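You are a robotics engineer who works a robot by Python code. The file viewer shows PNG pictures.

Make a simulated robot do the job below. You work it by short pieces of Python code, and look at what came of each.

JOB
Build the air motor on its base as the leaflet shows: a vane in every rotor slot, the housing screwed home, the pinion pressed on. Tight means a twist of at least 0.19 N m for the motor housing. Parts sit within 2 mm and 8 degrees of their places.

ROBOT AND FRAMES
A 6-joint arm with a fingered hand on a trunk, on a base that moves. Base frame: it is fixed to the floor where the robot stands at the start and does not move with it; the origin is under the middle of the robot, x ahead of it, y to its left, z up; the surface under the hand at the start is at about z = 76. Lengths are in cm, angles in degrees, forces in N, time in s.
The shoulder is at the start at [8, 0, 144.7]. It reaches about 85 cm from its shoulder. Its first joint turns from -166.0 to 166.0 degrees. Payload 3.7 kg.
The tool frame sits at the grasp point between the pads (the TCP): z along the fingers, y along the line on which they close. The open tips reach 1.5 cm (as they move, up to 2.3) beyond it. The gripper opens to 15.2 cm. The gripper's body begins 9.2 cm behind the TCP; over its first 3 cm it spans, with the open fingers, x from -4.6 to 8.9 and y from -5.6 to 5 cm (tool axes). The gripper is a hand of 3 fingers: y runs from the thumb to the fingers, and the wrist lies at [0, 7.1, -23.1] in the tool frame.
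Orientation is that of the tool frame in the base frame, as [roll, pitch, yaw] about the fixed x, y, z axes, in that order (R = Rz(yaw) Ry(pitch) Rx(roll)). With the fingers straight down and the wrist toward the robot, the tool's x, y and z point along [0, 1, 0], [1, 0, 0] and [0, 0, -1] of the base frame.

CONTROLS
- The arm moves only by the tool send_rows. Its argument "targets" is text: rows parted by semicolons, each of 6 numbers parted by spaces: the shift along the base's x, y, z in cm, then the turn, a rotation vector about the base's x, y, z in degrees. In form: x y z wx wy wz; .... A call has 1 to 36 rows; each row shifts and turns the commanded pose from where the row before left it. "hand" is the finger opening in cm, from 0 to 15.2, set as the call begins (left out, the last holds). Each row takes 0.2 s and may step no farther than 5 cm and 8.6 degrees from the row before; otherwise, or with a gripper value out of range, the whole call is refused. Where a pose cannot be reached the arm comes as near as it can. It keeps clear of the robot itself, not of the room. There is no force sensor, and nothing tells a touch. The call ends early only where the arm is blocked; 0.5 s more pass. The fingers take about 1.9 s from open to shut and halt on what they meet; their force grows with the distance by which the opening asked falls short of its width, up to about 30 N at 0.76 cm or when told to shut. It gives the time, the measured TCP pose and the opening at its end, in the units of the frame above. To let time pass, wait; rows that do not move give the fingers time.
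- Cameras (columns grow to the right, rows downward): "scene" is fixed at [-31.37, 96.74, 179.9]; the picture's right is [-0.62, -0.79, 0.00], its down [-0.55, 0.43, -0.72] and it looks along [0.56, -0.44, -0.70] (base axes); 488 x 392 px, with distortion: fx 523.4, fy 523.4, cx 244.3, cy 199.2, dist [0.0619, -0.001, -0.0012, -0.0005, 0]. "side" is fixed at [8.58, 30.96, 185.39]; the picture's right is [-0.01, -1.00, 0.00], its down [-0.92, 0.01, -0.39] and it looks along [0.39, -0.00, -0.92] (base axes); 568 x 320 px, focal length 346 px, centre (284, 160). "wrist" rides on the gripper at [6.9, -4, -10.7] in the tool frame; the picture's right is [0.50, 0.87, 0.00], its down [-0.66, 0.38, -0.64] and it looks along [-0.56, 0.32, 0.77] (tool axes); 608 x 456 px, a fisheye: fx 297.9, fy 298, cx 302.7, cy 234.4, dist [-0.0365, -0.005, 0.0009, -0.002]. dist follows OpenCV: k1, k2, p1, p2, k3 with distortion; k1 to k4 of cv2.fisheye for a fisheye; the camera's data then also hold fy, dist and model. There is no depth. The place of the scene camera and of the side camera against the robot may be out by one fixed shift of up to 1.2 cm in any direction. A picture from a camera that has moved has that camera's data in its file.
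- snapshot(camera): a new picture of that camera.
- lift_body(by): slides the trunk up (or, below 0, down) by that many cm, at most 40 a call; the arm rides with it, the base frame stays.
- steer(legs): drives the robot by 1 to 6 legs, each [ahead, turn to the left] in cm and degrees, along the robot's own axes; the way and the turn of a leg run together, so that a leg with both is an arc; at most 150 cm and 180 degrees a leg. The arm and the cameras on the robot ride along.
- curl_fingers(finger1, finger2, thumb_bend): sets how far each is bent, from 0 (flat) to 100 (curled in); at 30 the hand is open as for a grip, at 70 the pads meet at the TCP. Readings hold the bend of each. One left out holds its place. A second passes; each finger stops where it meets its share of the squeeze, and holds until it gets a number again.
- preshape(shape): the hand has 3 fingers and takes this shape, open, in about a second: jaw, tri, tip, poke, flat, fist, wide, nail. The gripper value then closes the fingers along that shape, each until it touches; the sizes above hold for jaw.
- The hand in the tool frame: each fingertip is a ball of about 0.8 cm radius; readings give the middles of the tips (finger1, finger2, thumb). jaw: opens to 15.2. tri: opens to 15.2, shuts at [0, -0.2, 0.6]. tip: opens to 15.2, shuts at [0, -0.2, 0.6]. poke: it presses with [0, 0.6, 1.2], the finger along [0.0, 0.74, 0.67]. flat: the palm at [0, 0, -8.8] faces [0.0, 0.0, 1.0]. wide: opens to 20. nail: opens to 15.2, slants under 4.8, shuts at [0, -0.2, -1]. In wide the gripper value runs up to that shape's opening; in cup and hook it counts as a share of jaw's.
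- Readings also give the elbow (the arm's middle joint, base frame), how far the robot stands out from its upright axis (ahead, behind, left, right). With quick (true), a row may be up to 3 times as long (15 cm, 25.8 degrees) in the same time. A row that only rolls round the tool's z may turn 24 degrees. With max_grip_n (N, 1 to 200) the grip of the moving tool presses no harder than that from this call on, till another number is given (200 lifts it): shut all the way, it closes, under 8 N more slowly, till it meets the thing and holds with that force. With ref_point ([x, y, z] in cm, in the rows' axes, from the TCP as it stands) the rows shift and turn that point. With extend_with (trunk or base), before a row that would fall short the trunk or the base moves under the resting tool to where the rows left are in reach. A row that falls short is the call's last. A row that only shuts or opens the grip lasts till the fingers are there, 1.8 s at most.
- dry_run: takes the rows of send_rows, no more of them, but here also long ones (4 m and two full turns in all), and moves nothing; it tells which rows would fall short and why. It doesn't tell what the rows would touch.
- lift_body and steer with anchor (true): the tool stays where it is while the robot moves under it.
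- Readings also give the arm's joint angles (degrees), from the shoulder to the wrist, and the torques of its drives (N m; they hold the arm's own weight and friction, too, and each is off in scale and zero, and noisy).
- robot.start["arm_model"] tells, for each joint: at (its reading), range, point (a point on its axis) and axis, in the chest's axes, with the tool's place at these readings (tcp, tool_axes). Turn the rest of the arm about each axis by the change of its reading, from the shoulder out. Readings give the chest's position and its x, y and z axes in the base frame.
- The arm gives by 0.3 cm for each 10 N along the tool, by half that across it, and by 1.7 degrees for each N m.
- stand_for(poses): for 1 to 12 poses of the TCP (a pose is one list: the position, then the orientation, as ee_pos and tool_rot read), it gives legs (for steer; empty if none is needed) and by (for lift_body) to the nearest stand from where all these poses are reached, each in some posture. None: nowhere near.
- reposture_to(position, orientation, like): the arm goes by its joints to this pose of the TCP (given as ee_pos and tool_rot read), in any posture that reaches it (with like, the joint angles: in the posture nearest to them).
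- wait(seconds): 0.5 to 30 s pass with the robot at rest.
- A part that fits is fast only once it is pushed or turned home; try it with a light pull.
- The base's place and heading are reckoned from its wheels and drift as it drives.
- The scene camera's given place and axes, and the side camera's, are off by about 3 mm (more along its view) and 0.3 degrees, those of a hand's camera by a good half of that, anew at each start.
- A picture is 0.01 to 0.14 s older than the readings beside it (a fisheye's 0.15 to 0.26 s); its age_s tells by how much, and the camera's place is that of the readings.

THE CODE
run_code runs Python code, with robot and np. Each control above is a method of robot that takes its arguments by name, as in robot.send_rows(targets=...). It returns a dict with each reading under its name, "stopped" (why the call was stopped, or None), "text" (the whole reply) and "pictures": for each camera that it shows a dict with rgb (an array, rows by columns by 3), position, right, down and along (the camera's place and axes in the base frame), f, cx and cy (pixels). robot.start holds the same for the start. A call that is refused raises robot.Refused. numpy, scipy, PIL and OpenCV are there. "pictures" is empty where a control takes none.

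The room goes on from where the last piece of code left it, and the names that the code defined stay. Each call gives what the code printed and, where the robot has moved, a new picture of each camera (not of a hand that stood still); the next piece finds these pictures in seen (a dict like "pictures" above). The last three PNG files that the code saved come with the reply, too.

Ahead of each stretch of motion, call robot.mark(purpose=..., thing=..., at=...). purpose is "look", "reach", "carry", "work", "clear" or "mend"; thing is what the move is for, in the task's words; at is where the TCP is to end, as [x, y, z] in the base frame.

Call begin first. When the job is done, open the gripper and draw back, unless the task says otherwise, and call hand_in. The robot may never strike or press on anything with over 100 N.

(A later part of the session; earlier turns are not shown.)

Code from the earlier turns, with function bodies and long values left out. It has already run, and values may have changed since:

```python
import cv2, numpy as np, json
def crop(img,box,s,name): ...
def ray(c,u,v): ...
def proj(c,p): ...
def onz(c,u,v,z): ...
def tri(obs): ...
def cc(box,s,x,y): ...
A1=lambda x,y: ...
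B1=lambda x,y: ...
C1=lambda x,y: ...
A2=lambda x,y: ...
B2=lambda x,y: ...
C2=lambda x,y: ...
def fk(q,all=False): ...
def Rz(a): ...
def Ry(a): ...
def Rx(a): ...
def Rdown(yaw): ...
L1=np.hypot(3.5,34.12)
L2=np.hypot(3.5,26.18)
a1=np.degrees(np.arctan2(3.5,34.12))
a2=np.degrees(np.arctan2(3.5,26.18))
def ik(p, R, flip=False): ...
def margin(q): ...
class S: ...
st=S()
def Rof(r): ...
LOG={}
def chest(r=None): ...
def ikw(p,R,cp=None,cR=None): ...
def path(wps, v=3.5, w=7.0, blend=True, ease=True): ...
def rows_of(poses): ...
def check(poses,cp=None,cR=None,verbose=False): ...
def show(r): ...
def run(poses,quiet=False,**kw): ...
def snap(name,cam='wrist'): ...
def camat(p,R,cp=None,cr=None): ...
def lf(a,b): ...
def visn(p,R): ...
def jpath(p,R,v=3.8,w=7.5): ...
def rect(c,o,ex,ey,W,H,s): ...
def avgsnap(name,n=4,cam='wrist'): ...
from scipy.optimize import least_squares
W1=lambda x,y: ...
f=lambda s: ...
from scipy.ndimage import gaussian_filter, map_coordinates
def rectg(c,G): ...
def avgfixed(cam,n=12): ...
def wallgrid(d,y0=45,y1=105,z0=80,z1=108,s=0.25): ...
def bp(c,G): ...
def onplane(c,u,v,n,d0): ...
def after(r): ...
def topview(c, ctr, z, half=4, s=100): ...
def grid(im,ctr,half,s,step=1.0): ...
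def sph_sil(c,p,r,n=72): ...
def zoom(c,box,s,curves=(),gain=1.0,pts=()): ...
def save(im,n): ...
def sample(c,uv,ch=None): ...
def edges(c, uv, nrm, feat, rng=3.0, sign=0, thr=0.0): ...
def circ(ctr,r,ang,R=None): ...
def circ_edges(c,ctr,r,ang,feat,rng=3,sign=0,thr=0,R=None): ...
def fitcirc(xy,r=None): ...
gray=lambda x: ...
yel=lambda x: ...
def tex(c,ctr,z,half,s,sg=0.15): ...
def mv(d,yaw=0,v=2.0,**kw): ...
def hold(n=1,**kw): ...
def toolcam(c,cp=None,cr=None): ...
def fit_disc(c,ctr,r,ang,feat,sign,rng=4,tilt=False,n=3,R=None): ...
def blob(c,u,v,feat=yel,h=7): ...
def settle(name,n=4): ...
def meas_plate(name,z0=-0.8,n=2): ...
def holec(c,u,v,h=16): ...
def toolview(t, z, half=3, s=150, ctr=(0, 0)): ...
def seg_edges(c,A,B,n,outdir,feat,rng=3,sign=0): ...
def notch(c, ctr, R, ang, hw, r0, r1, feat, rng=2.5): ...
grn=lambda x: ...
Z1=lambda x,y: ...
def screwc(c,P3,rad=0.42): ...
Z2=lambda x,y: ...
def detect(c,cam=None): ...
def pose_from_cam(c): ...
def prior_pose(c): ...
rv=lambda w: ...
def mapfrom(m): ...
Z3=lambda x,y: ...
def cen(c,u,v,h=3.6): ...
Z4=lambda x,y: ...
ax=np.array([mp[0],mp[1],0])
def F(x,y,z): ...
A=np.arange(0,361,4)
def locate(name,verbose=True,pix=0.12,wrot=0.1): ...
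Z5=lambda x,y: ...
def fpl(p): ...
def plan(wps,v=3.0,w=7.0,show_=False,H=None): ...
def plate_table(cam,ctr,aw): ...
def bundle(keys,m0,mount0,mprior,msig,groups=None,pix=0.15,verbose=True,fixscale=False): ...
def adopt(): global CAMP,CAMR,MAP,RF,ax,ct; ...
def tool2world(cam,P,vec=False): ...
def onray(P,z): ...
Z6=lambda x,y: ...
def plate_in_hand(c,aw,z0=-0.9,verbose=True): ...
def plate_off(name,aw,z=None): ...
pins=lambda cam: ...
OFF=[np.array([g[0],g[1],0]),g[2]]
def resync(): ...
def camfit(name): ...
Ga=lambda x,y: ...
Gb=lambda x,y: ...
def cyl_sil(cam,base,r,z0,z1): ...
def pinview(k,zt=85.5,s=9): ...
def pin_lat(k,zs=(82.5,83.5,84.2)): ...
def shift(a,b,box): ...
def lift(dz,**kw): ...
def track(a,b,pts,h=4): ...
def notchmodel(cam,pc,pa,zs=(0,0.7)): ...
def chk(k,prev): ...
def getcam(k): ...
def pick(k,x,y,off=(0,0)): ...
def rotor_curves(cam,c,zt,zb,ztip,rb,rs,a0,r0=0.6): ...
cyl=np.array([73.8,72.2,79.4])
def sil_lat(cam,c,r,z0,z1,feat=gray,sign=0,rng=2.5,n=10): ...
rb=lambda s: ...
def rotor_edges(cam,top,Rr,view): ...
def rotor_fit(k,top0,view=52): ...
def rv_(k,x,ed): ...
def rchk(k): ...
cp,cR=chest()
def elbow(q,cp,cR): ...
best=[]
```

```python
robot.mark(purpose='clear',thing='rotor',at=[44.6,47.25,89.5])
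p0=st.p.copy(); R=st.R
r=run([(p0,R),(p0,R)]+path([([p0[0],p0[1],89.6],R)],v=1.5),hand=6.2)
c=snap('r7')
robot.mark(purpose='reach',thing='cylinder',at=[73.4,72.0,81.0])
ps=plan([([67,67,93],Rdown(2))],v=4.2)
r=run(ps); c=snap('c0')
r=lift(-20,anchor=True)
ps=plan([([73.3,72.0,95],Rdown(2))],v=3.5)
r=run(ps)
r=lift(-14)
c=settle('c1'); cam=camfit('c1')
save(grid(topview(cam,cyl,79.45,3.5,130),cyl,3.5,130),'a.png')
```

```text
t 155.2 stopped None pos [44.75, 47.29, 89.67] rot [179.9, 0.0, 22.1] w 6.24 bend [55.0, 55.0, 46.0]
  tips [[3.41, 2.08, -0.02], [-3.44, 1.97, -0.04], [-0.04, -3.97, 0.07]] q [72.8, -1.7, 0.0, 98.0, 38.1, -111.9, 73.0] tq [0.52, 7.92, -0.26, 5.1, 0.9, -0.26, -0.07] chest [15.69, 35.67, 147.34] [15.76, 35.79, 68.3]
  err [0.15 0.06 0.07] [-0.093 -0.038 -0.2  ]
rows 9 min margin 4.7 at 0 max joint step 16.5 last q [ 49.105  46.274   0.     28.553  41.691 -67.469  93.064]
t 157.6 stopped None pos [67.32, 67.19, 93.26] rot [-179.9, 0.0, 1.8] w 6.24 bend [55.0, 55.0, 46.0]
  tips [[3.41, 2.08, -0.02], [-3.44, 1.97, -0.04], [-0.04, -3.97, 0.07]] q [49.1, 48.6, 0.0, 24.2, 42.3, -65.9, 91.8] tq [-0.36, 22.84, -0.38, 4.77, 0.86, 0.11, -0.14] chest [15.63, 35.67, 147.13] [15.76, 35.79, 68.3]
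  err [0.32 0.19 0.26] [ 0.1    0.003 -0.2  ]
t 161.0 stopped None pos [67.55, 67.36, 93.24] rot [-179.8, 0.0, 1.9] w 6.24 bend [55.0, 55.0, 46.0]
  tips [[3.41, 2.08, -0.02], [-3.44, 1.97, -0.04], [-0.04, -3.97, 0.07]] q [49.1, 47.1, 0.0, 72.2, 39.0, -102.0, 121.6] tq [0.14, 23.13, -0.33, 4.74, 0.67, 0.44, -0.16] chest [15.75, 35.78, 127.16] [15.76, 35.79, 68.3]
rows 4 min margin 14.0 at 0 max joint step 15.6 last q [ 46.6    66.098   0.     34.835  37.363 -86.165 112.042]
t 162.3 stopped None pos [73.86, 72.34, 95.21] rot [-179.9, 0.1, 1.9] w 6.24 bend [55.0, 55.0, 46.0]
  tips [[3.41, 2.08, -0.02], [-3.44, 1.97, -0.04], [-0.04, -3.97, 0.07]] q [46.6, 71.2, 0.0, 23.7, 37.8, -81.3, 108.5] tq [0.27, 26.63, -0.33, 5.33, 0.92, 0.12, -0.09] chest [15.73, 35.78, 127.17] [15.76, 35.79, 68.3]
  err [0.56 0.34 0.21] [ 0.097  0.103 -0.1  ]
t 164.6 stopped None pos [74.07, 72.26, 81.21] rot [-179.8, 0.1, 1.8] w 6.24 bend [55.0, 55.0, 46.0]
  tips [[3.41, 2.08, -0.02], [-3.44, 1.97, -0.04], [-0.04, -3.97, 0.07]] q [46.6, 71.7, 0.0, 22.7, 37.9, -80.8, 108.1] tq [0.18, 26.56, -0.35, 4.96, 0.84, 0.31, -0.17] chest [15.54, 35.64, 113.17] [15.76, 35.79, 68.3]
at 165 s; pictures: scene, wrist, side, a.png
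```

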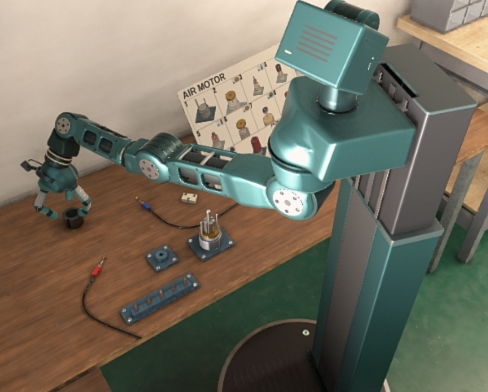

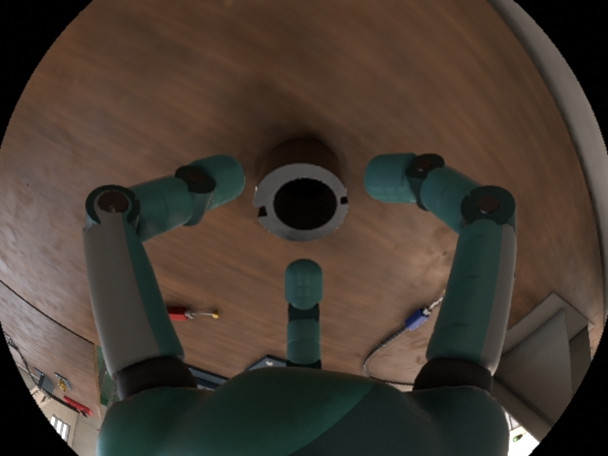

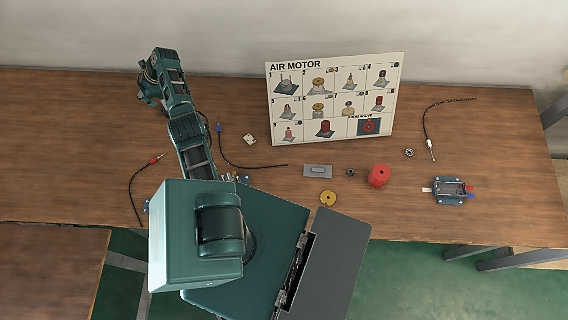

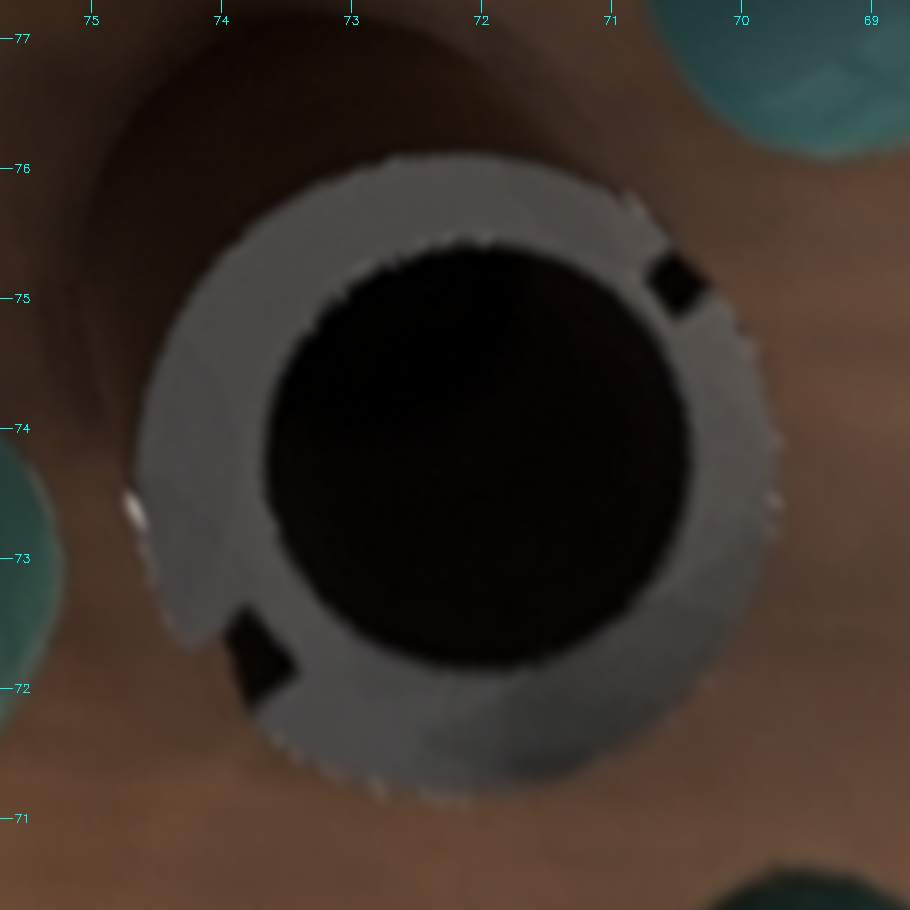

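```python
blu=lambda s:s[...,2]
def cyl_fit(cam,ctr,aw,skip=(),R=None,verbose=True,feat=blu,ro=2.5,tilt=False):
    ang=np.arange(0,360,2.); dd=lambda a:np.abs((ang-a+180)%360-180)
    m=(dd(aw)>13)&(dd(aw+180)>10)
    for a,w in skip: m&=dd(a)>w
    c1,ab,res_,n=fit_disc(cam,ctr,ro,ang[m],feat,-1,rng=5)
    e,s_,ok=circ_edges(cam,c1+Rz(aw+180)@[0.2,0,0],1.65,np.arange(0,360,4),feat,3,1); hx,hr=fitcirc(onz(cam,e[ok,0],e[ok,1],c1[2])[:,:2])
    a=notch(cam,c1,np.eye(3),aw,0.35,1.98,2.2,feat); b=notch(cam,c1,np.eye(3),aw+180,0.24,2.15,2.35,feat)
    ma,mb=(a[0]+a[1])/2,(b[0]+b[1])/2; angle=aw+np.degrees((ma+mb)/(2.09+2.25))
    if verbose: print('cyl',c1,round(res_,4),n,'bore',hx,'ecc',Rz(-aw)[:2,:2]@(hx[:2]-c1[:2]),'wide',a,'narrow',b,'angle',round(angle,2))
    return c1,angle
c1,an=cyl_fit(cam,[73.65,72.2,79.45],131)
p,Rr=prior_pose(LOG['c1']); print(p+OFF[0],st.p)
save(zoom(cam,(240,120,370,255),7,[proj(cam,circ(c1,2.5,A)),proj(cam,circ(c1-[0,0,3.4],2.5,A))],2.5),'a.png')
```

```text
cyl [73.576 72.162 79.373] 0.0164 128 bore [73.731 71.992  1.65 ] ecc [-0.23  -0.006] wide [ 0.334 -0.296  1.863] narrow [ 0.247 -0.208  2.082] angle 131.51
[74.177 72.38  81.089] [73.3 72.  81. ]
at 165 s; pictures: a.png
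```

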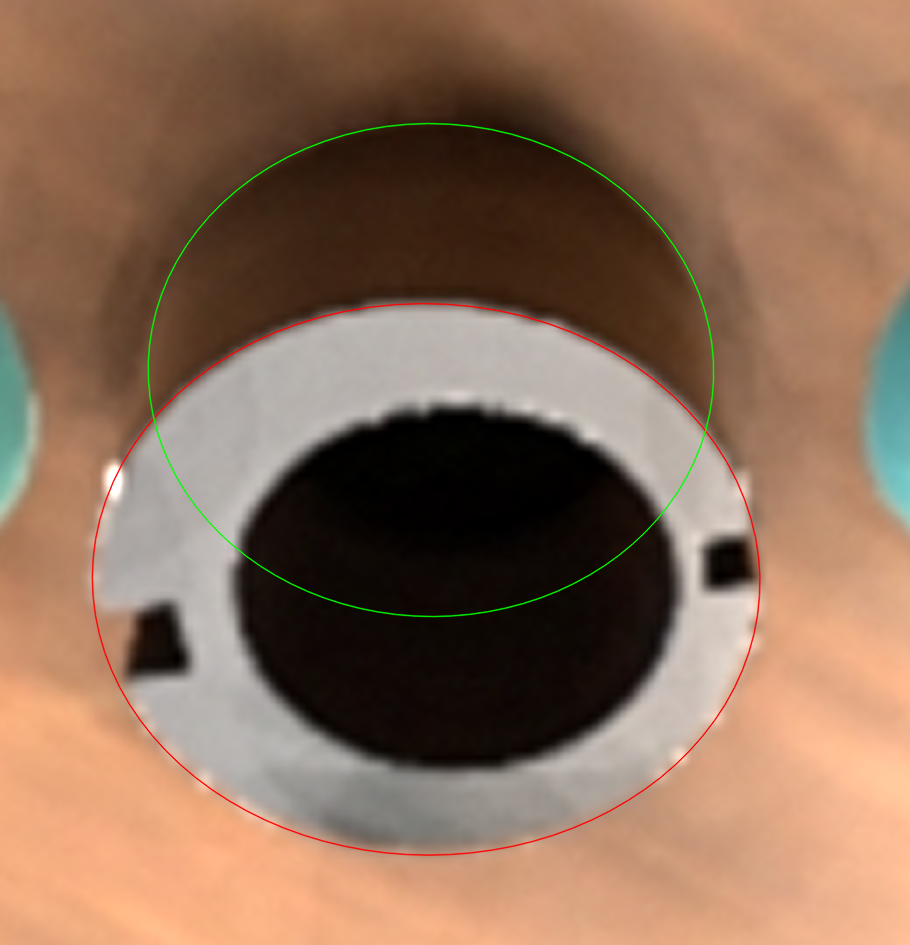

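```python
robot.mark(purpose='reach',thing='cylinder',at=[72.75,71.8,77.1])
r=mv([-0.56,-0.2,-0.5],yaw=2)
r=lift(-3.4)
c=settle('c2'); t=toolcam(c)
ct_,an=cyl_fit(t,[0,0,-2.2],232.5); cam=camfit('c2')
p,Rr=prior_pose(c); print(p+OFF[0],tool2world(cam,ct_))
save(zoom(t,(220,130,390,310),6,[proj(t,circ(ct_,2.5,A)),proj(t,circ(ct_+[0,0,3.4],2.5,A))],2.5),'a.png')
```

```text
t 165.7 stopped None pos [73.44, 72.12, 80.63] rot [-179.8, 0.0, 3.9] w 6.24 bend [55.0, 55.0, 46.0]
  tips [[3.41, 2.08, -0.02], [-3.44, 1.97, -0.04], [-0.04, -3.97, 0.07]] q [46.6, 68.5, 0.0, 28.9, 38.0, -84.5, 108.4] tq [0.43, 27.74, -0.47, 5.16, 0.81, 0.29, -0.12] chest [15.56, 35.66, 113.17] [15.76, 35.79, 68.3]
  err [0.7  0.32 0.13] [ 0.2    0.014 -0.1  ]
t 166.7 stopped None pos [73.52, 72.1, 77.47] rot [-179.9, 0.1, 3.8] w 6.24 bend [55.0, 55.0, 46.0]
  tips [[3.41, 2.08, -0.02], [-3.44, 1.97, -0.04], [-0.04, -3.97, 0.07]] q [46.6, 68.7, 0.0, 28.6, 38.0, -84.4, 108.3] tq [-0.01, 26.01, -0.3, 5.02, 0.82, 0.3, -0.17] chest [15.55, 35.71, 109.83] [15.76, 35.79, 68.3]
cyl [-0.012  0.075 -2.02 ] 0.0073 154 bore [0.122 0.252 1.663] ecc [-0.222 -0.002] wide [ 0.336 -0.34   1.886] narrow [ 0.216 -0.216  2.102] angle 232.48
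[73.474 72.174 77.38 ] [73.47  72.094 79.4  ]
at 167 s; pictures: scene, wrist, side, a.png
```

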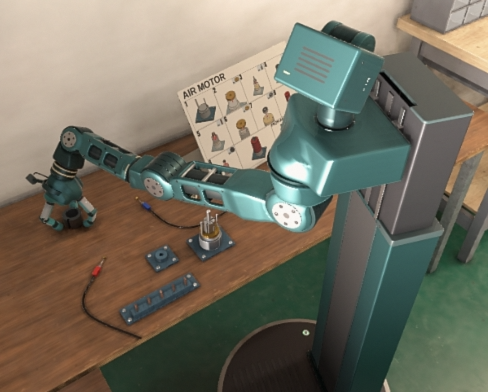

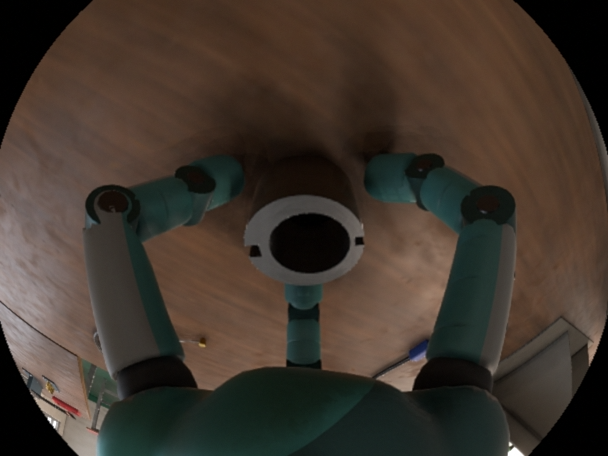

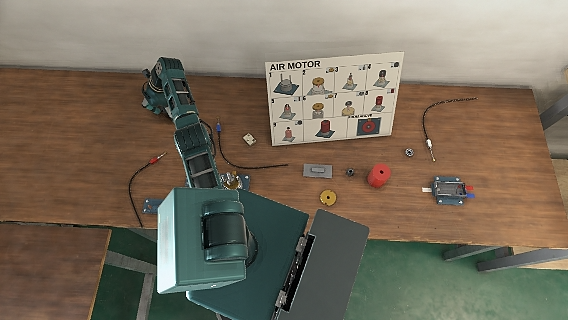

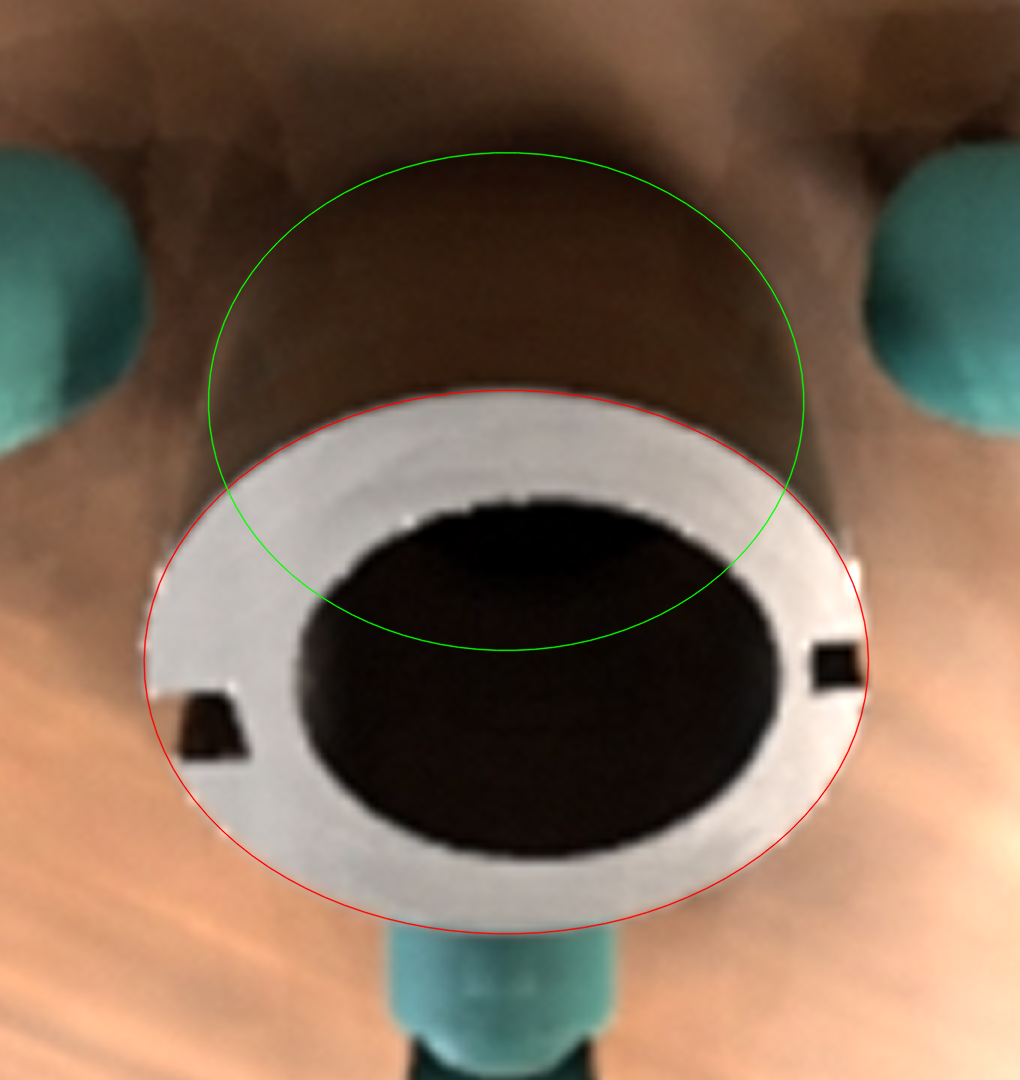

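```python
p=st.p+[0,-0.03,-0.3]
r=run([(p,st.R)]*2,hand=5.0,max_grip_n=15)
r=hold(1,hand=0,max_grip_n=15)
c=snap('c3')
robot.mark(purpose='carry',thing='cylinder',at=[44.6,47.4,83.0])
r=lift(1.5)
c=settle('c4'); t=toolcam(c)
ct_,an=cyl_fit(t,[0,0,-2.2],232.5,skip=[(30,20),(270,20)])
save(zoom(t,(220,130,390,310),6,[proj(t,circ(ct_,2.5,A)),proj(t,circ(ct_+[0,0,3.4],2.5,A))],2.5),'a.png')
```

```text
t 168.1 stopped None pos [73.46, 72.09, 76.92] rot [-179.9, 0.0, 3.9] w 5.13 bend [61.0, 61.0, 47.0]
  tips [[2.78, 1.65, -0.91], [-2.79, 1.55, -0.89], [-0.02, -3.41, -0.62]] q [46.7, 68.7, 0.0, 27.4, 38.1, -83.5, 107.6] tq [0.13, 26.52, -0.44, 5.31, 0.85, 0.18, -0.11] chest [15.57, 35.73, 109.83] [15.76, 35.79, 68.3]
  err [0.72 0.32 0.12] [ 0.1    0.007 -0.1  ]
t 169.6 stopped None pos [73.36, 72.17, 76.8] rot [-179.9, 0.0, 3.8] w 4.24 bend [63.0, 63.0, 50.0]
  tips [[2.58, 1.51, -1.02], [-2.67, 1.43, -1.01], [-0.02, -3.16, -0.86]] q [46.6, 68.4, 0.0, 28.2, 38.1, -83.8, 108.0] tq [-0.06, 30.14, -0.31, 5.79, 1.1, 0.36, -0.17] chest [15.6, 35.75, 109.83] [15.76, 35.79, 68.3]
  err [0.62 0.4  0.  ] [ 0.1    0.007 -0.2  ]
t 170.4 stopped None pos [73.5, 72.11, 78.44] rot [-179.9, 0.1, 3.8] w 4.24 bend [63.0, 63.0, 50.0]
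  tips [[2.58, 1.51, -1.02], [-2.67, 1.43, -1.01], [-0.02, -3.16, -0.86]] q [46.6, 68.5, 0.0, 28.5, 38.0, -84.2, 108.2] tq [0.31, 30.04, -0.27, 5.79, 1.05, 0.18, -0.09] chest [15.66, 35.72, 111.02] [15.76, 35.79, 68.3]
cyl [-0.029  0.021 -2.516] 0.0097 105 bore [0.108 0.194 1.664] ecc [-0.221  0.003] wide [ 0.33  -0.321  1.878] narrow [ 0.222 -0.214  2.095] angle 232.61
at 171 s; pictures: scene, wrist, side, a.png
```

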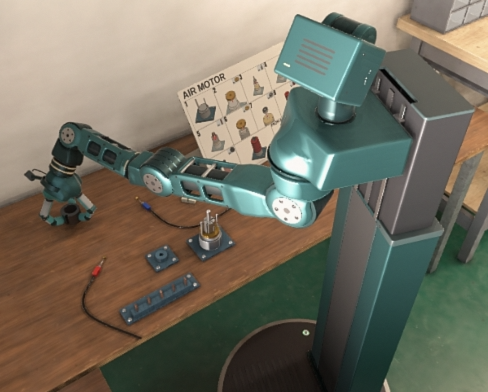

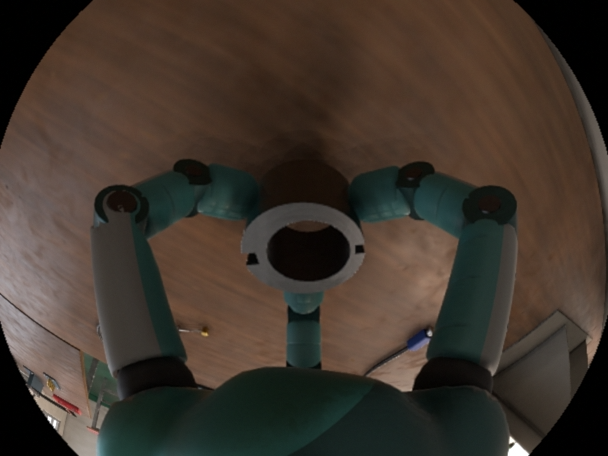

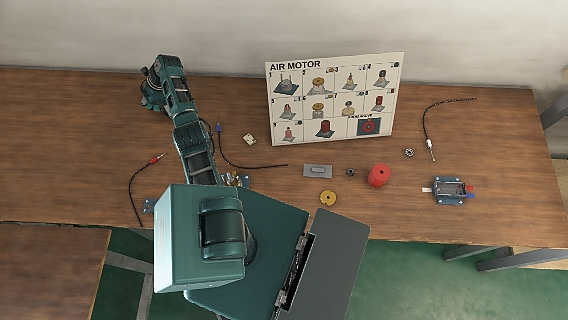

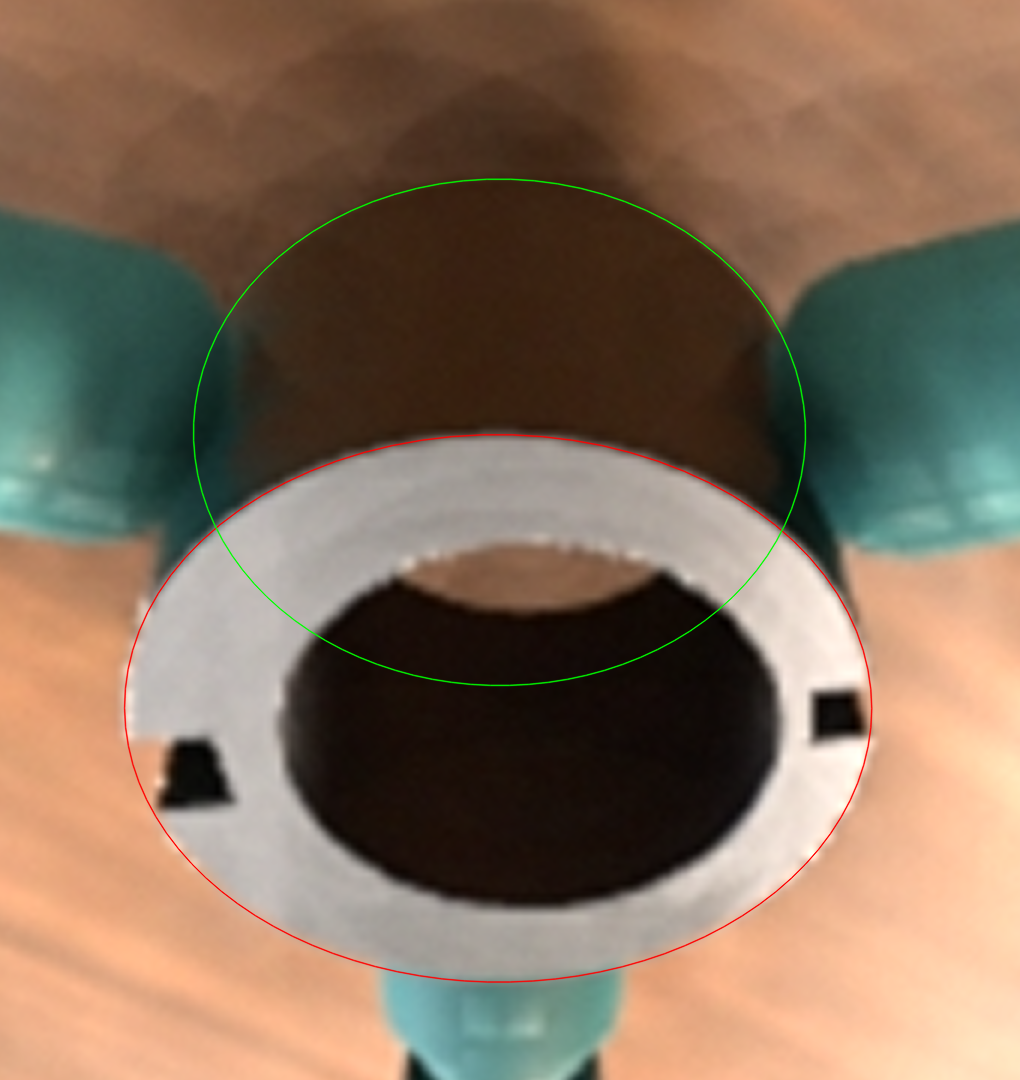

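```python
r=lift(16)
ps=plan([([67,67,94.5],Rdown(-12))],v=3.0); r=run(ps)
r=lift(20.4,anchor=True)
Rm=Rdown(86.8+232.6-360+0.2)
ps=plan([([47,49.4,91.3],Rm),([44.6,47.4,90.2],Rm),([44.6,47.4,89.3],Rm)],v=3.2)
st_p,st_R=st.p.copy(),st.R; st.p,st.R=ps[-1]; ps2=path([([44.6,47.4,87.1],Rm)],v=1.0); st.p,st.R=st_p,st_R
r=run(ps+ps2)
c=settle('c5'); t=toolcam(c); cam=locate('c5')
ct_,an=cyl_fit(t,[0,0,-2.5],232.5,skip=[(30,20),(270,20)])
print('top world',tool2world(cam,ct_)-ax,'bottom',tool2world(cam,ct_+[0,0,3.4])-ax)
def pincur(cam): return cyl_sil(cam,F(0,2.2,0),0.3,81.4,85.5)+cyl_sil(cam,F(0,-2.3,0),0.2,81.4,85.5)+[proj(cam,circ(F(0,2.2,85.5),0.3,A)),proj(cam,circ(F(0,-2.3,85.5),0.2,A))]
save(zoom(cam,(220,110,390,310),6,[proj(t,circ(ct_,2.5,A)),proj(t,circ(ct_+[0,0,3.4],2.5,A))]+pincur(cam),2.0),'a.png')
```

```text
t 173.5 stopped None pos [73.5, 72.1, 94.47] rot [-179.9, 0.0, 3.8] w 4.2 bend [63.0, 63.0, 50.0]
  tips [[2.58, 1.51, -1.02], [-2.67, 1.43, -1.01], [-0.02, -3.16, -0.86]] q [46.7, 68.5, 0.0, 28.6, 38.1, -84.2, 108.2] tq [0.21, 30.17, -0.31, 5.88, 1.02, 0.17, -0.05] chest [15.62, 35.8, 127.13] [15.76, 35.79, 68.3]
rows 4 min margin 15.5 at 3 max joint step 16.7 last q [ 48.46   44.695   0.     80.552  33.658 -99.502 135.228]
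t 174.8 stopped None pos [67.65, 67.38, 94.51] rot [180.0, 0.1, -12.1] w 4.2 bend [63.0, 63.0, 50.0]
  tips [[2.58, 1.51, -1.02], [-2.67, 1.43, -1.01], [-0.02, -3.16, -0.86]] q [48.2, 45.9, 0.0, 78.3, 33.4, -98.5, 135.0] tq [-0.16, 24.97, -0.25, 5.44, 0.66, 0.5, -0.16] chest [15.62, 35.79, 127.14] [15.76, 35.79, 68.3]
  err [0.65 0.38 0.01] [ 0.021  0.098 -0.1  ]
t 178.5 stopped None pos [67.64, 67.34, 94.52] rot [179.9, 0.1, -12.0] w 4.14 bend [63.0, 63.0, 50.0]
  tips [[2.63, 1.49, -0.86], [-2.67, 1.43, -1.01], [-0.02, -3.16, -0.86]] q [48.2, 40.8, 0.0, 43.2, 36.8, -65.2, 111.9] tq [-0.03, 23.0, -0.43, 6.13, 0.87, 0.23, -0.06] chest [15.77, 35.72, 147.47] [15.76, 35.79, 68.3]
rows 11 min margin 35.7 at 9 max joint step 12.1 last q [ 71.227 -14.339   0.    109.387  32.656 -71.221 123.296]
t 182.8 stopped None pos [45.3, 47.88, 87.13] rot [-179.9, 0.0, -40.7] w 4.18 bend [63.0, 63.0, 50.0]
  tips [[2.63, 1.49, -0.86], [-2.67, 1.43, -1.01], [-0.02, -3.16, -0.86]] q [70.4, -12.9, 0.0, 103.5, 33.3, -66.9, 121.7] tq [-0.01, 4.11, -0.31, 5.97, 0.81, 0.46, -0.1] chest [15.72, 35.7, 147.47] [15.76, 35.79, 68.3]
  err [0.7  0.48 0.03] [ 0.076 -0.065 -0.3  ]
c5 n 8 rms 0.28 d [-0.122 -0.108 -0.115 -0.076  0.123 -0.043] fit [45.272 47.746 87.027] fit-cmd [ 0.672  0.346 -0.073] sd [0.016 0.016 0.024]
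cyl [ 0.115  0.022 -2.637] 0.0139 84 bore [0.281 0.131 1.626] ecc [-0.187  0.065] wide [ 0.352 -0.274  1.865] narrow [ 0.137 -0.335  2.047] angle 231.71
top world [ 0.545  0.31  89.664] bottom [ 0.54   0.311 86.264]
at 183 s; pictures: scene, wrist, side, a.png
```

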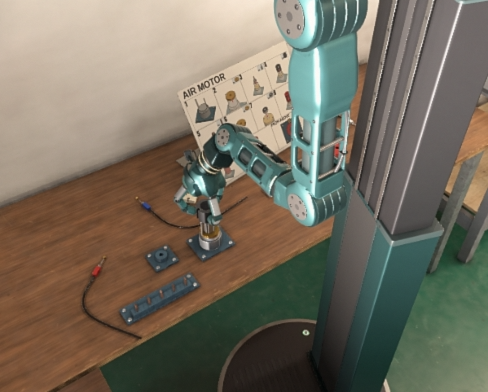

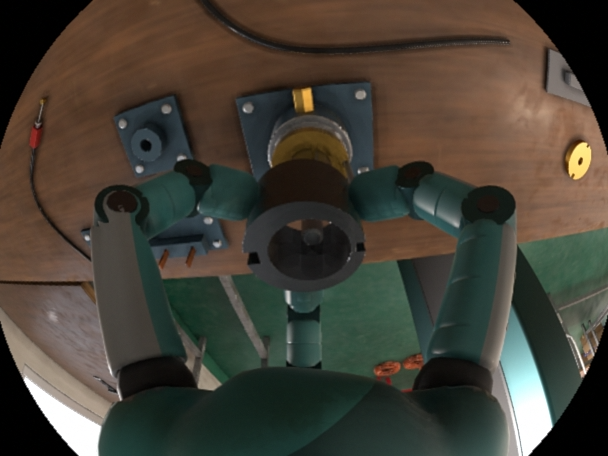

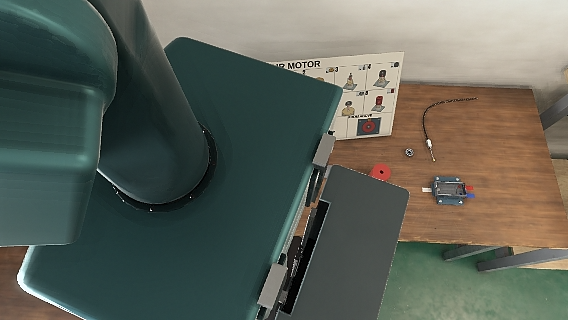

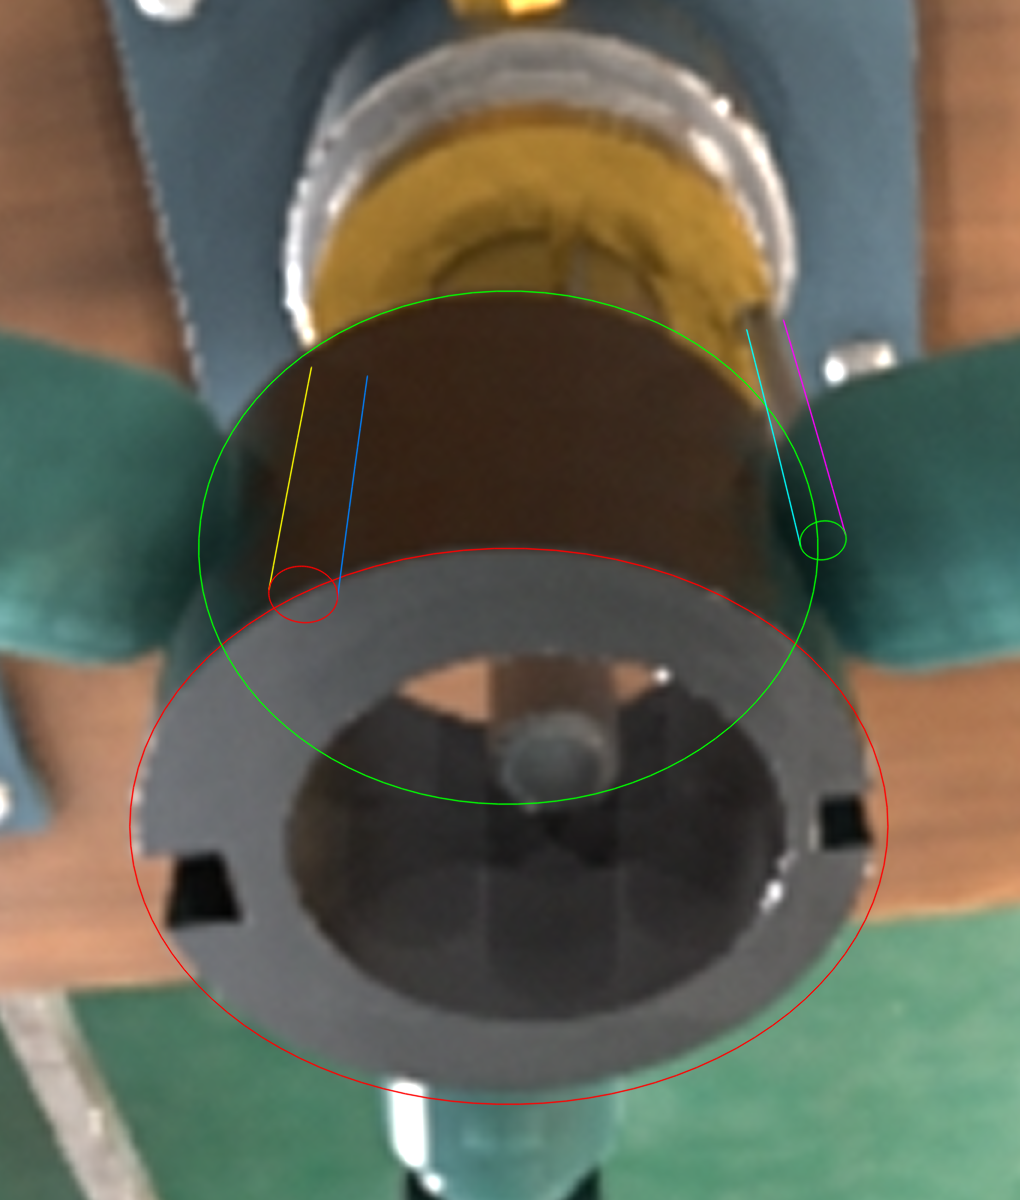

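```python
def cedges(c,uv,nrm,rng):
    t=np.arange(-rng-1,rng+1.001,0.125)
    S_=sample(c,uv[:,None,:]+t[None,:,None]*nrm[:,None,:])
    g=np.linalg.norm(np.gradient(gaussian_filter(S_,(0,3,0)),t,axis=1),axis=-1)
    gi=g*np.exp(-0.5*(t/(1.2*rng))**2); gi[:,np.abs(t)>rng]=-1; i=gi.argmax(1); k=np.arange(len(uv))
    y0,y1,y2=g[k,i-1],g[k,i],g[k,i+1]; den=y0-2*y1+y2; off=np.where(den<0,0.5*(y0-y2)/np.minimum(den,-1e-9),0)
    tt=t[i]+np.clip(off,-1,1)*0.125
    return uv+tt[:,None]*nrm,y1,np.abs(t[i])<rng-0.1
def arc(c,r,ang):
    ang=np.array(ang,float); P=circ(c,r,ang); return P,circ(c,r,ang+0.5)-P
def seg(a,b,n):
    a=np.array(a,float); b=np.array(b,float); s=np.linspace(0,1,n)[:,None]; return a*(1-s)+b*s,np.tile((b-a)*0.01,(n,1))
def mfit(cam,parts,p0,R0,free=(0,1,2,3,4,5),rngs=(3,2,1.5,1.5),thr=2.0,prior=None,verbose=True):
    P=np.vstack([a for a,b in parts]); T=np.vstack([b for a,b in parts]); x=np.zeros(6); free=list(free); p0=np.array(p0,float)
    W=lambda x,Q:Q@(rv(x[3:])@R0).T+p0+x[:3]
    for rng in rngs:
        uv=proj(cam,W(x,P)); tg=proj(cam,W(x,P+T))-uv; n=np.stack([tg[:,1],-tg[:,0]],-1); n/=np.linalg.norm(n,axis=1,keepdims=True)
        e,s_,ok=cedges(cam,uv,n,rng); ok&=s_>thr
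        def f(y):
            z=x.copy(); z[free]=y; r=((proj(cam,W(z,P[ok]))-e[ok])*n[ok]).sum(1)
            return r if prior is None else np.r_[r,prior(p0+z[:3],rv(z[3:])@R0)]
        s=least_squares(f,x[free],loss='cauchy',f_scale=0.25); x[free]=s.x
    sd=np.sqrt(np.diag(np.linalg.pinv(s.jac.T@s.jac)))*0.3
    if verbose: print('mfit n',ok.sum(),'/',len(ok),'med',np.median(np.abs(s.fun)).round(3),'p',p0+x[:3],'rot',x[3:],'sd',sd)
    return p0+x[:3],rv(x[3:])@R0,e[ok],W(x,P)
def groove(hw,r0,r1,z,sg):
    return [seg([sg*(r0+0.1),hw,z],[sg*r1,hw,z],4),seg([sg*(r0+0.1),-hw,z],[sg*r1,-hw,z],4),seg([sg*r0,-hw*0.6,z],[sg*r0,hw*0.6,z],4)]
def cyl_parts(aw,view=330):
    # object frame = tool-like: z down, x toward the wide groove, origin at top centre
    v=view-aw; ang=np.arange(0,360,3.); dd=lambda a:np.abs((ang-a+180)%360-180)
    return [arc([0,0,0],2.5,ang[(dd(0)>12)&(dd(180)>9)]),arc([-0.222,0,0],1.663,ang),arc([0,0,3.4],2.5,ang[dd(v)<44]),arc([-0.222,0,3.4],1.663,ang[dd(v+180)<34])]+groove(0.335,1.88,2.25,0,1)+groove(0.22,2.1,2.38,0,-1)
def cylpose(k,p0=(0.02,0.05,-2.45),R0=None):
    t=toolcam(LOG[k]); p,R,e,Wm=mfit(t,cyl_parts(232.5),p0,Rz(232.5) if R0 is None else R0)
    return p,R,e,Wm
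ims=[]
for k in ('c4','c5'):
    p,R,e,Wm=cylpose(k); t=toolcam(LOG[k]); print('bottom',p+R@[0,0,3.4])
    ims.append(zoom(t,(230,145,380,305),6,[proj(t,circ(p,2.5,A,R)),proj(t,circ(p+R@[0,0,3.4],2.5,A,R)),proj(t,circ(p+R@[-0.222,0,0],1.663,A,R)),proj(t,circ(p+R@[-0.222,0,3.4],1.663,A,R))],2.2,pts=[e]))
save(np.hstack(ims),'a.png')
def cylworld(k,p,R):
    cam=LOG[k]['cam']; b=tool2world(cam,p+R@[0,0,3.4]); tp=tool2world(cam,p); dx=tool2world(cam,R[:,0],True); up=-tool2world(cam,R[:,2],True)
    print('bottom off',b-ax,'top off',tp-ax,'angle off',round(np.degrees(np.arctan2(dx[1],dx[0]))-86.77,2),'up tilt deg',np.degrees(up[:2])); return b-ax,up
cylworld('c5',p,R)
```

```text
mfit n 298 / 300 med 0.139 p [-0.025  0.018 -2.518] rot [0.012 0.096 0.127] sd [0.004 0.003 0.006 0.092 0.067 0.175]
bottom [-0.02   0.017  0.882]
mfit n 297 / 300 med 0.248 p [ 0.006  0.056 -2.448] rot [ 1.036 -0.391  0.251] sd [0.005 0.004 0.007 0.106 0.081 0.25 ]
bottom [-0.017 -0.005  0.952]
bottom off [ 0.457  0.418 86.076] top off [ 0.44   0.355 89.475] angle off -0.18 up tilt deg [-0.287 -1.063]
at 183 s; pictures: a.png
```

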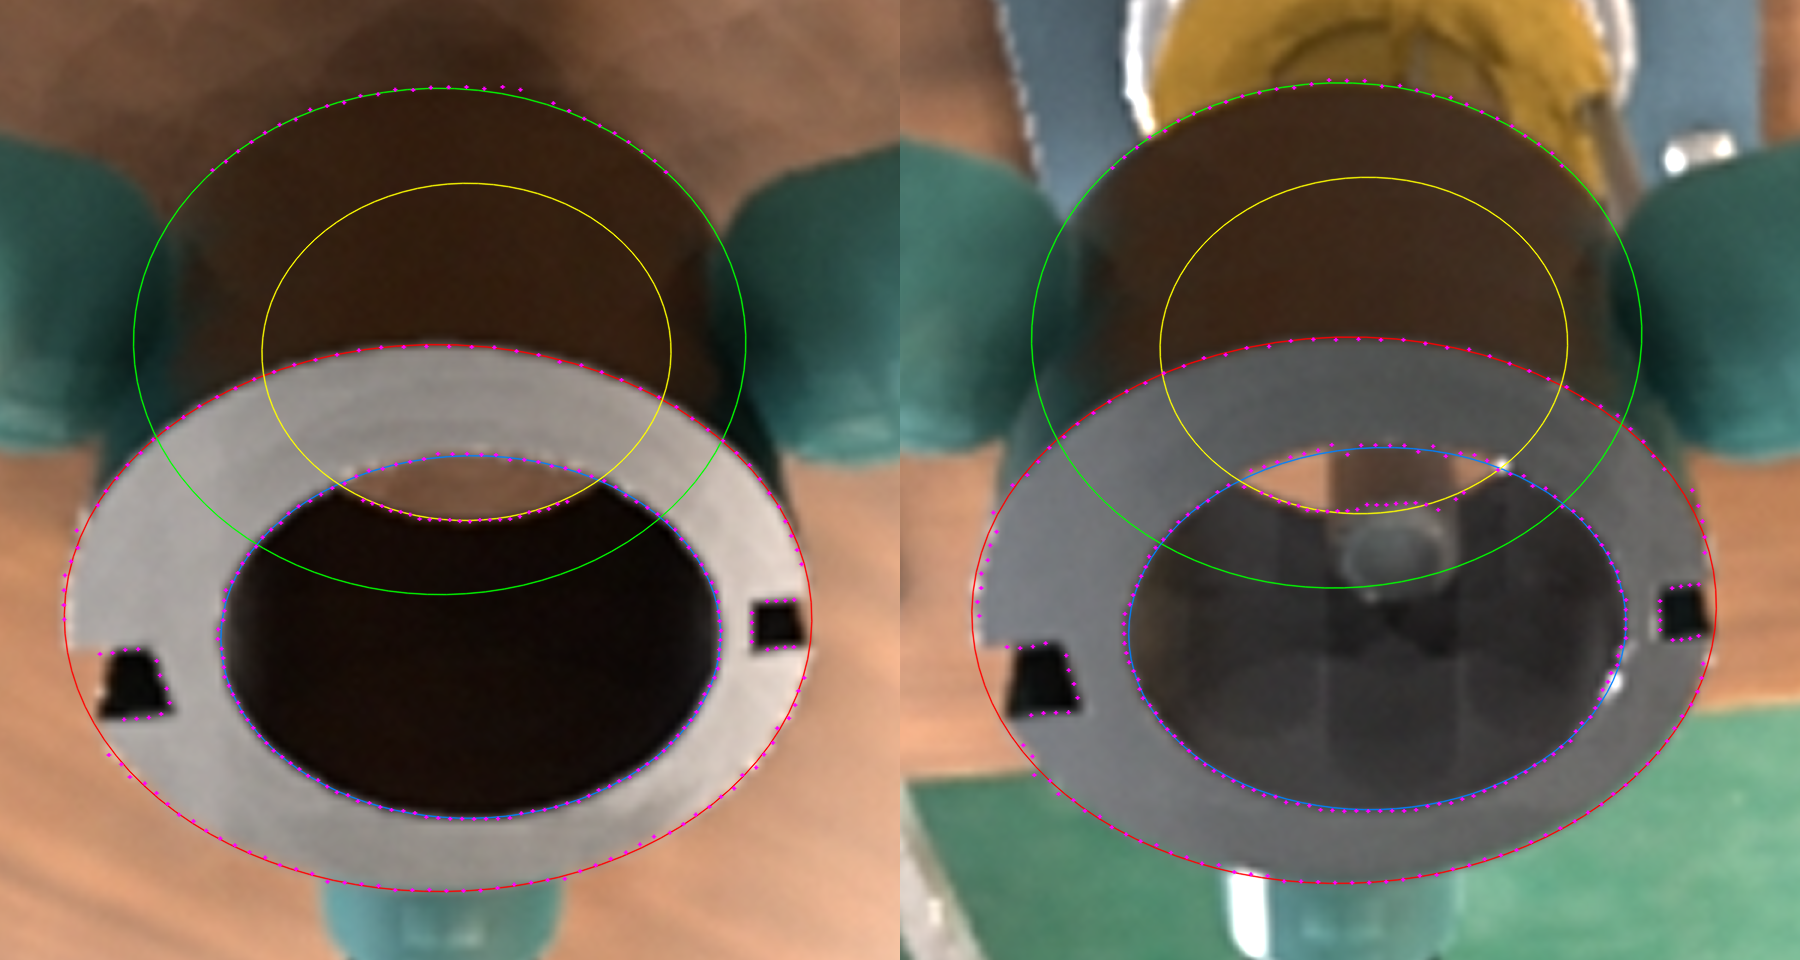

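```python
def pin_obs(k,b,r,zs):
    cam=LOG[k]['cam']; d=b[:2]-cam['position'][:2]; D=np.linalg.norm(d); d/=D; nn=np.array([-d[1],d[0],0]); o=[]; sv=[]
    for sg in (1,-1):
        P,T=seg(b+[0,0,zs[0]]+sg*r*nn,b+[0,0,zs[1]]+sg*r*nn,14); uv=proj(cam,P); tg=proj(cam,P+T)-uv; n=np.stack([tg[:,1],-tg[:,0]],-1); n/=np.linalg.norm(n,axis=1,keepdims=True)
        e,s_,ok=cedges(cam,uv,n,2.0); dd=ray(cam,e[:,0],e[:,1]); a=np.arctan2(dd@nn,dd[:,:2]@d); o.append(np.median(a)); sv.append(np.std(a)*D)
    return D*np.tan((o[0]+o[1])/2),D*np.sin((o[0]-o[1])/2),nn[:2],max(sv)
for nm,b,r_ in (('thick',F(0,2.2,0),0.3),('thin',F(0,-2.3,0),0.2)):
    Aa=[];bb=[]
    for k,c in LOG.items():
        if 'cam' not in c: continue
        cam=c['cam']; u=proj(cam,b+[0,0,84]); 
        if not(10<u[0]<600 and 10<u[1]<446): continue
        try: o,rr,nn,sv=pin_obs(k,b,r_,(82.6,84.8))
        except Exception as e: continue
        if sv<0.018 and abs(rr-r_)<0.05: print(nm,k,round(o,3),round(rr,3),nn,round(sv,3),np.round(np.linalg.norm(cam['position']-b-[0,0,84]),1)); Aa.append(nn); bb.append(o)
    print(nm,'offset',np.linalg.lstsq(np.array(Aa),np.array(bb),rcond=None)[0])
```

```text
thick h2 0.037 0.297 [ 0.657 -0.754] 0.011 14.2
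thick h9 0.023 0.299 [ 0.662 -0.749] 0.007 10.1
thick h10 0.017 0.302 [ 0.664 -0.748] 0.006 9.6
thick offset [-1.675 -1.509]
thin g4 0.013 0.196 [-0.875 -0.485] 0.009 14.9
thin g5 0.013 0.191 [-0.876 -0.482] 0.009 14.9
thin h9 0.02 0.157 [ 0.865 -0.502] 0.009 12.7
thin h10 0.023 0.155 [ 0.865 -0.502] 0.008 12.4
thin offset [ 0.005 -0.036]
at 183 s; pictures: none, as the robot has not moved
```

```python
ax0=ax.copy(); ax=ax0+[0.003,-0.025,0]
Rn=rv([-1.0,0.27,0.18])@st.R; p=st.p+[-0.455,-0.42,-0.2]
r=run(path([(p,Rn)],v=0.4))
def cchk(k,pR):
    c=settle(k); cam=locate(k); p,R,e,Wm=cylpose(k,*pR); o,up=cylworld(k,p,R); t=toolcam(c)
    save(zoom(cam,(220,110,390,310),6,[proj(t,circ(p,2.5,A,R)),proj(t,circ(p+R@[0,0,3.4],2.5,A,R))]+pincur(cam),2.0),'a.png'); return (p,R),o,up
pR=(p5,R5)=cylpose('c5')[:2]
pR,o,up=cchk('c6',pR)
```

```text
t 184.4 stopped None pos [44.81, 47.27, 86.85] rot [179.4, -0.5, -40.1] w 4.19 bend [63.0, 63.0, 50.0]
  tips [[2.63, 1.49, -0.86], [-2.67, 1.43, -1.01], [-0.02, -3.16, -0.86]] q [70.5, -13.4, 0.0, 103.7, 32.6, -67.0, 121.0] tq [-0.02, 4.54, -0.4, 6.09, 0.81, 0.4, -0.11] chest [15.73, 35.7, 147.47] [15.76, 35.79, 68.3]
  err [ 0.665  0.29  -0.05 ] [ 0.22  -0.263  0.119]
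mfit n 297 / 300 med 0.248 p [ 0.006  0.056 -2.448] rot [ 1.036 -0.391  0.251] sd [0.005 0.004 0.007 0.106 0.081 0.25 ]
c6 n 9 rms 0.22 d [-0.064 -0.031  0.001 -0.16   0.074 -0.096] fit [44.84  47.343 86.887] fit-cmd [ 0.695  0.363 -0.013] sd [0.015 0.018 0.025]
mfit n 295 / 300 med 0.226 p [-0.02   0.058 -2.448] rot [-0.011  0.181  0.354] sd [0.005 0.004 0.008 0.117 0.09  0.215]
bottom off [ 0.008  0.03  85.935] top off [-0.013  0.034 89.335] angle off -0.04 up tilt deg [-0.357  0.066]
at 185 s; pictures: scene, wrist, side, a.png
```

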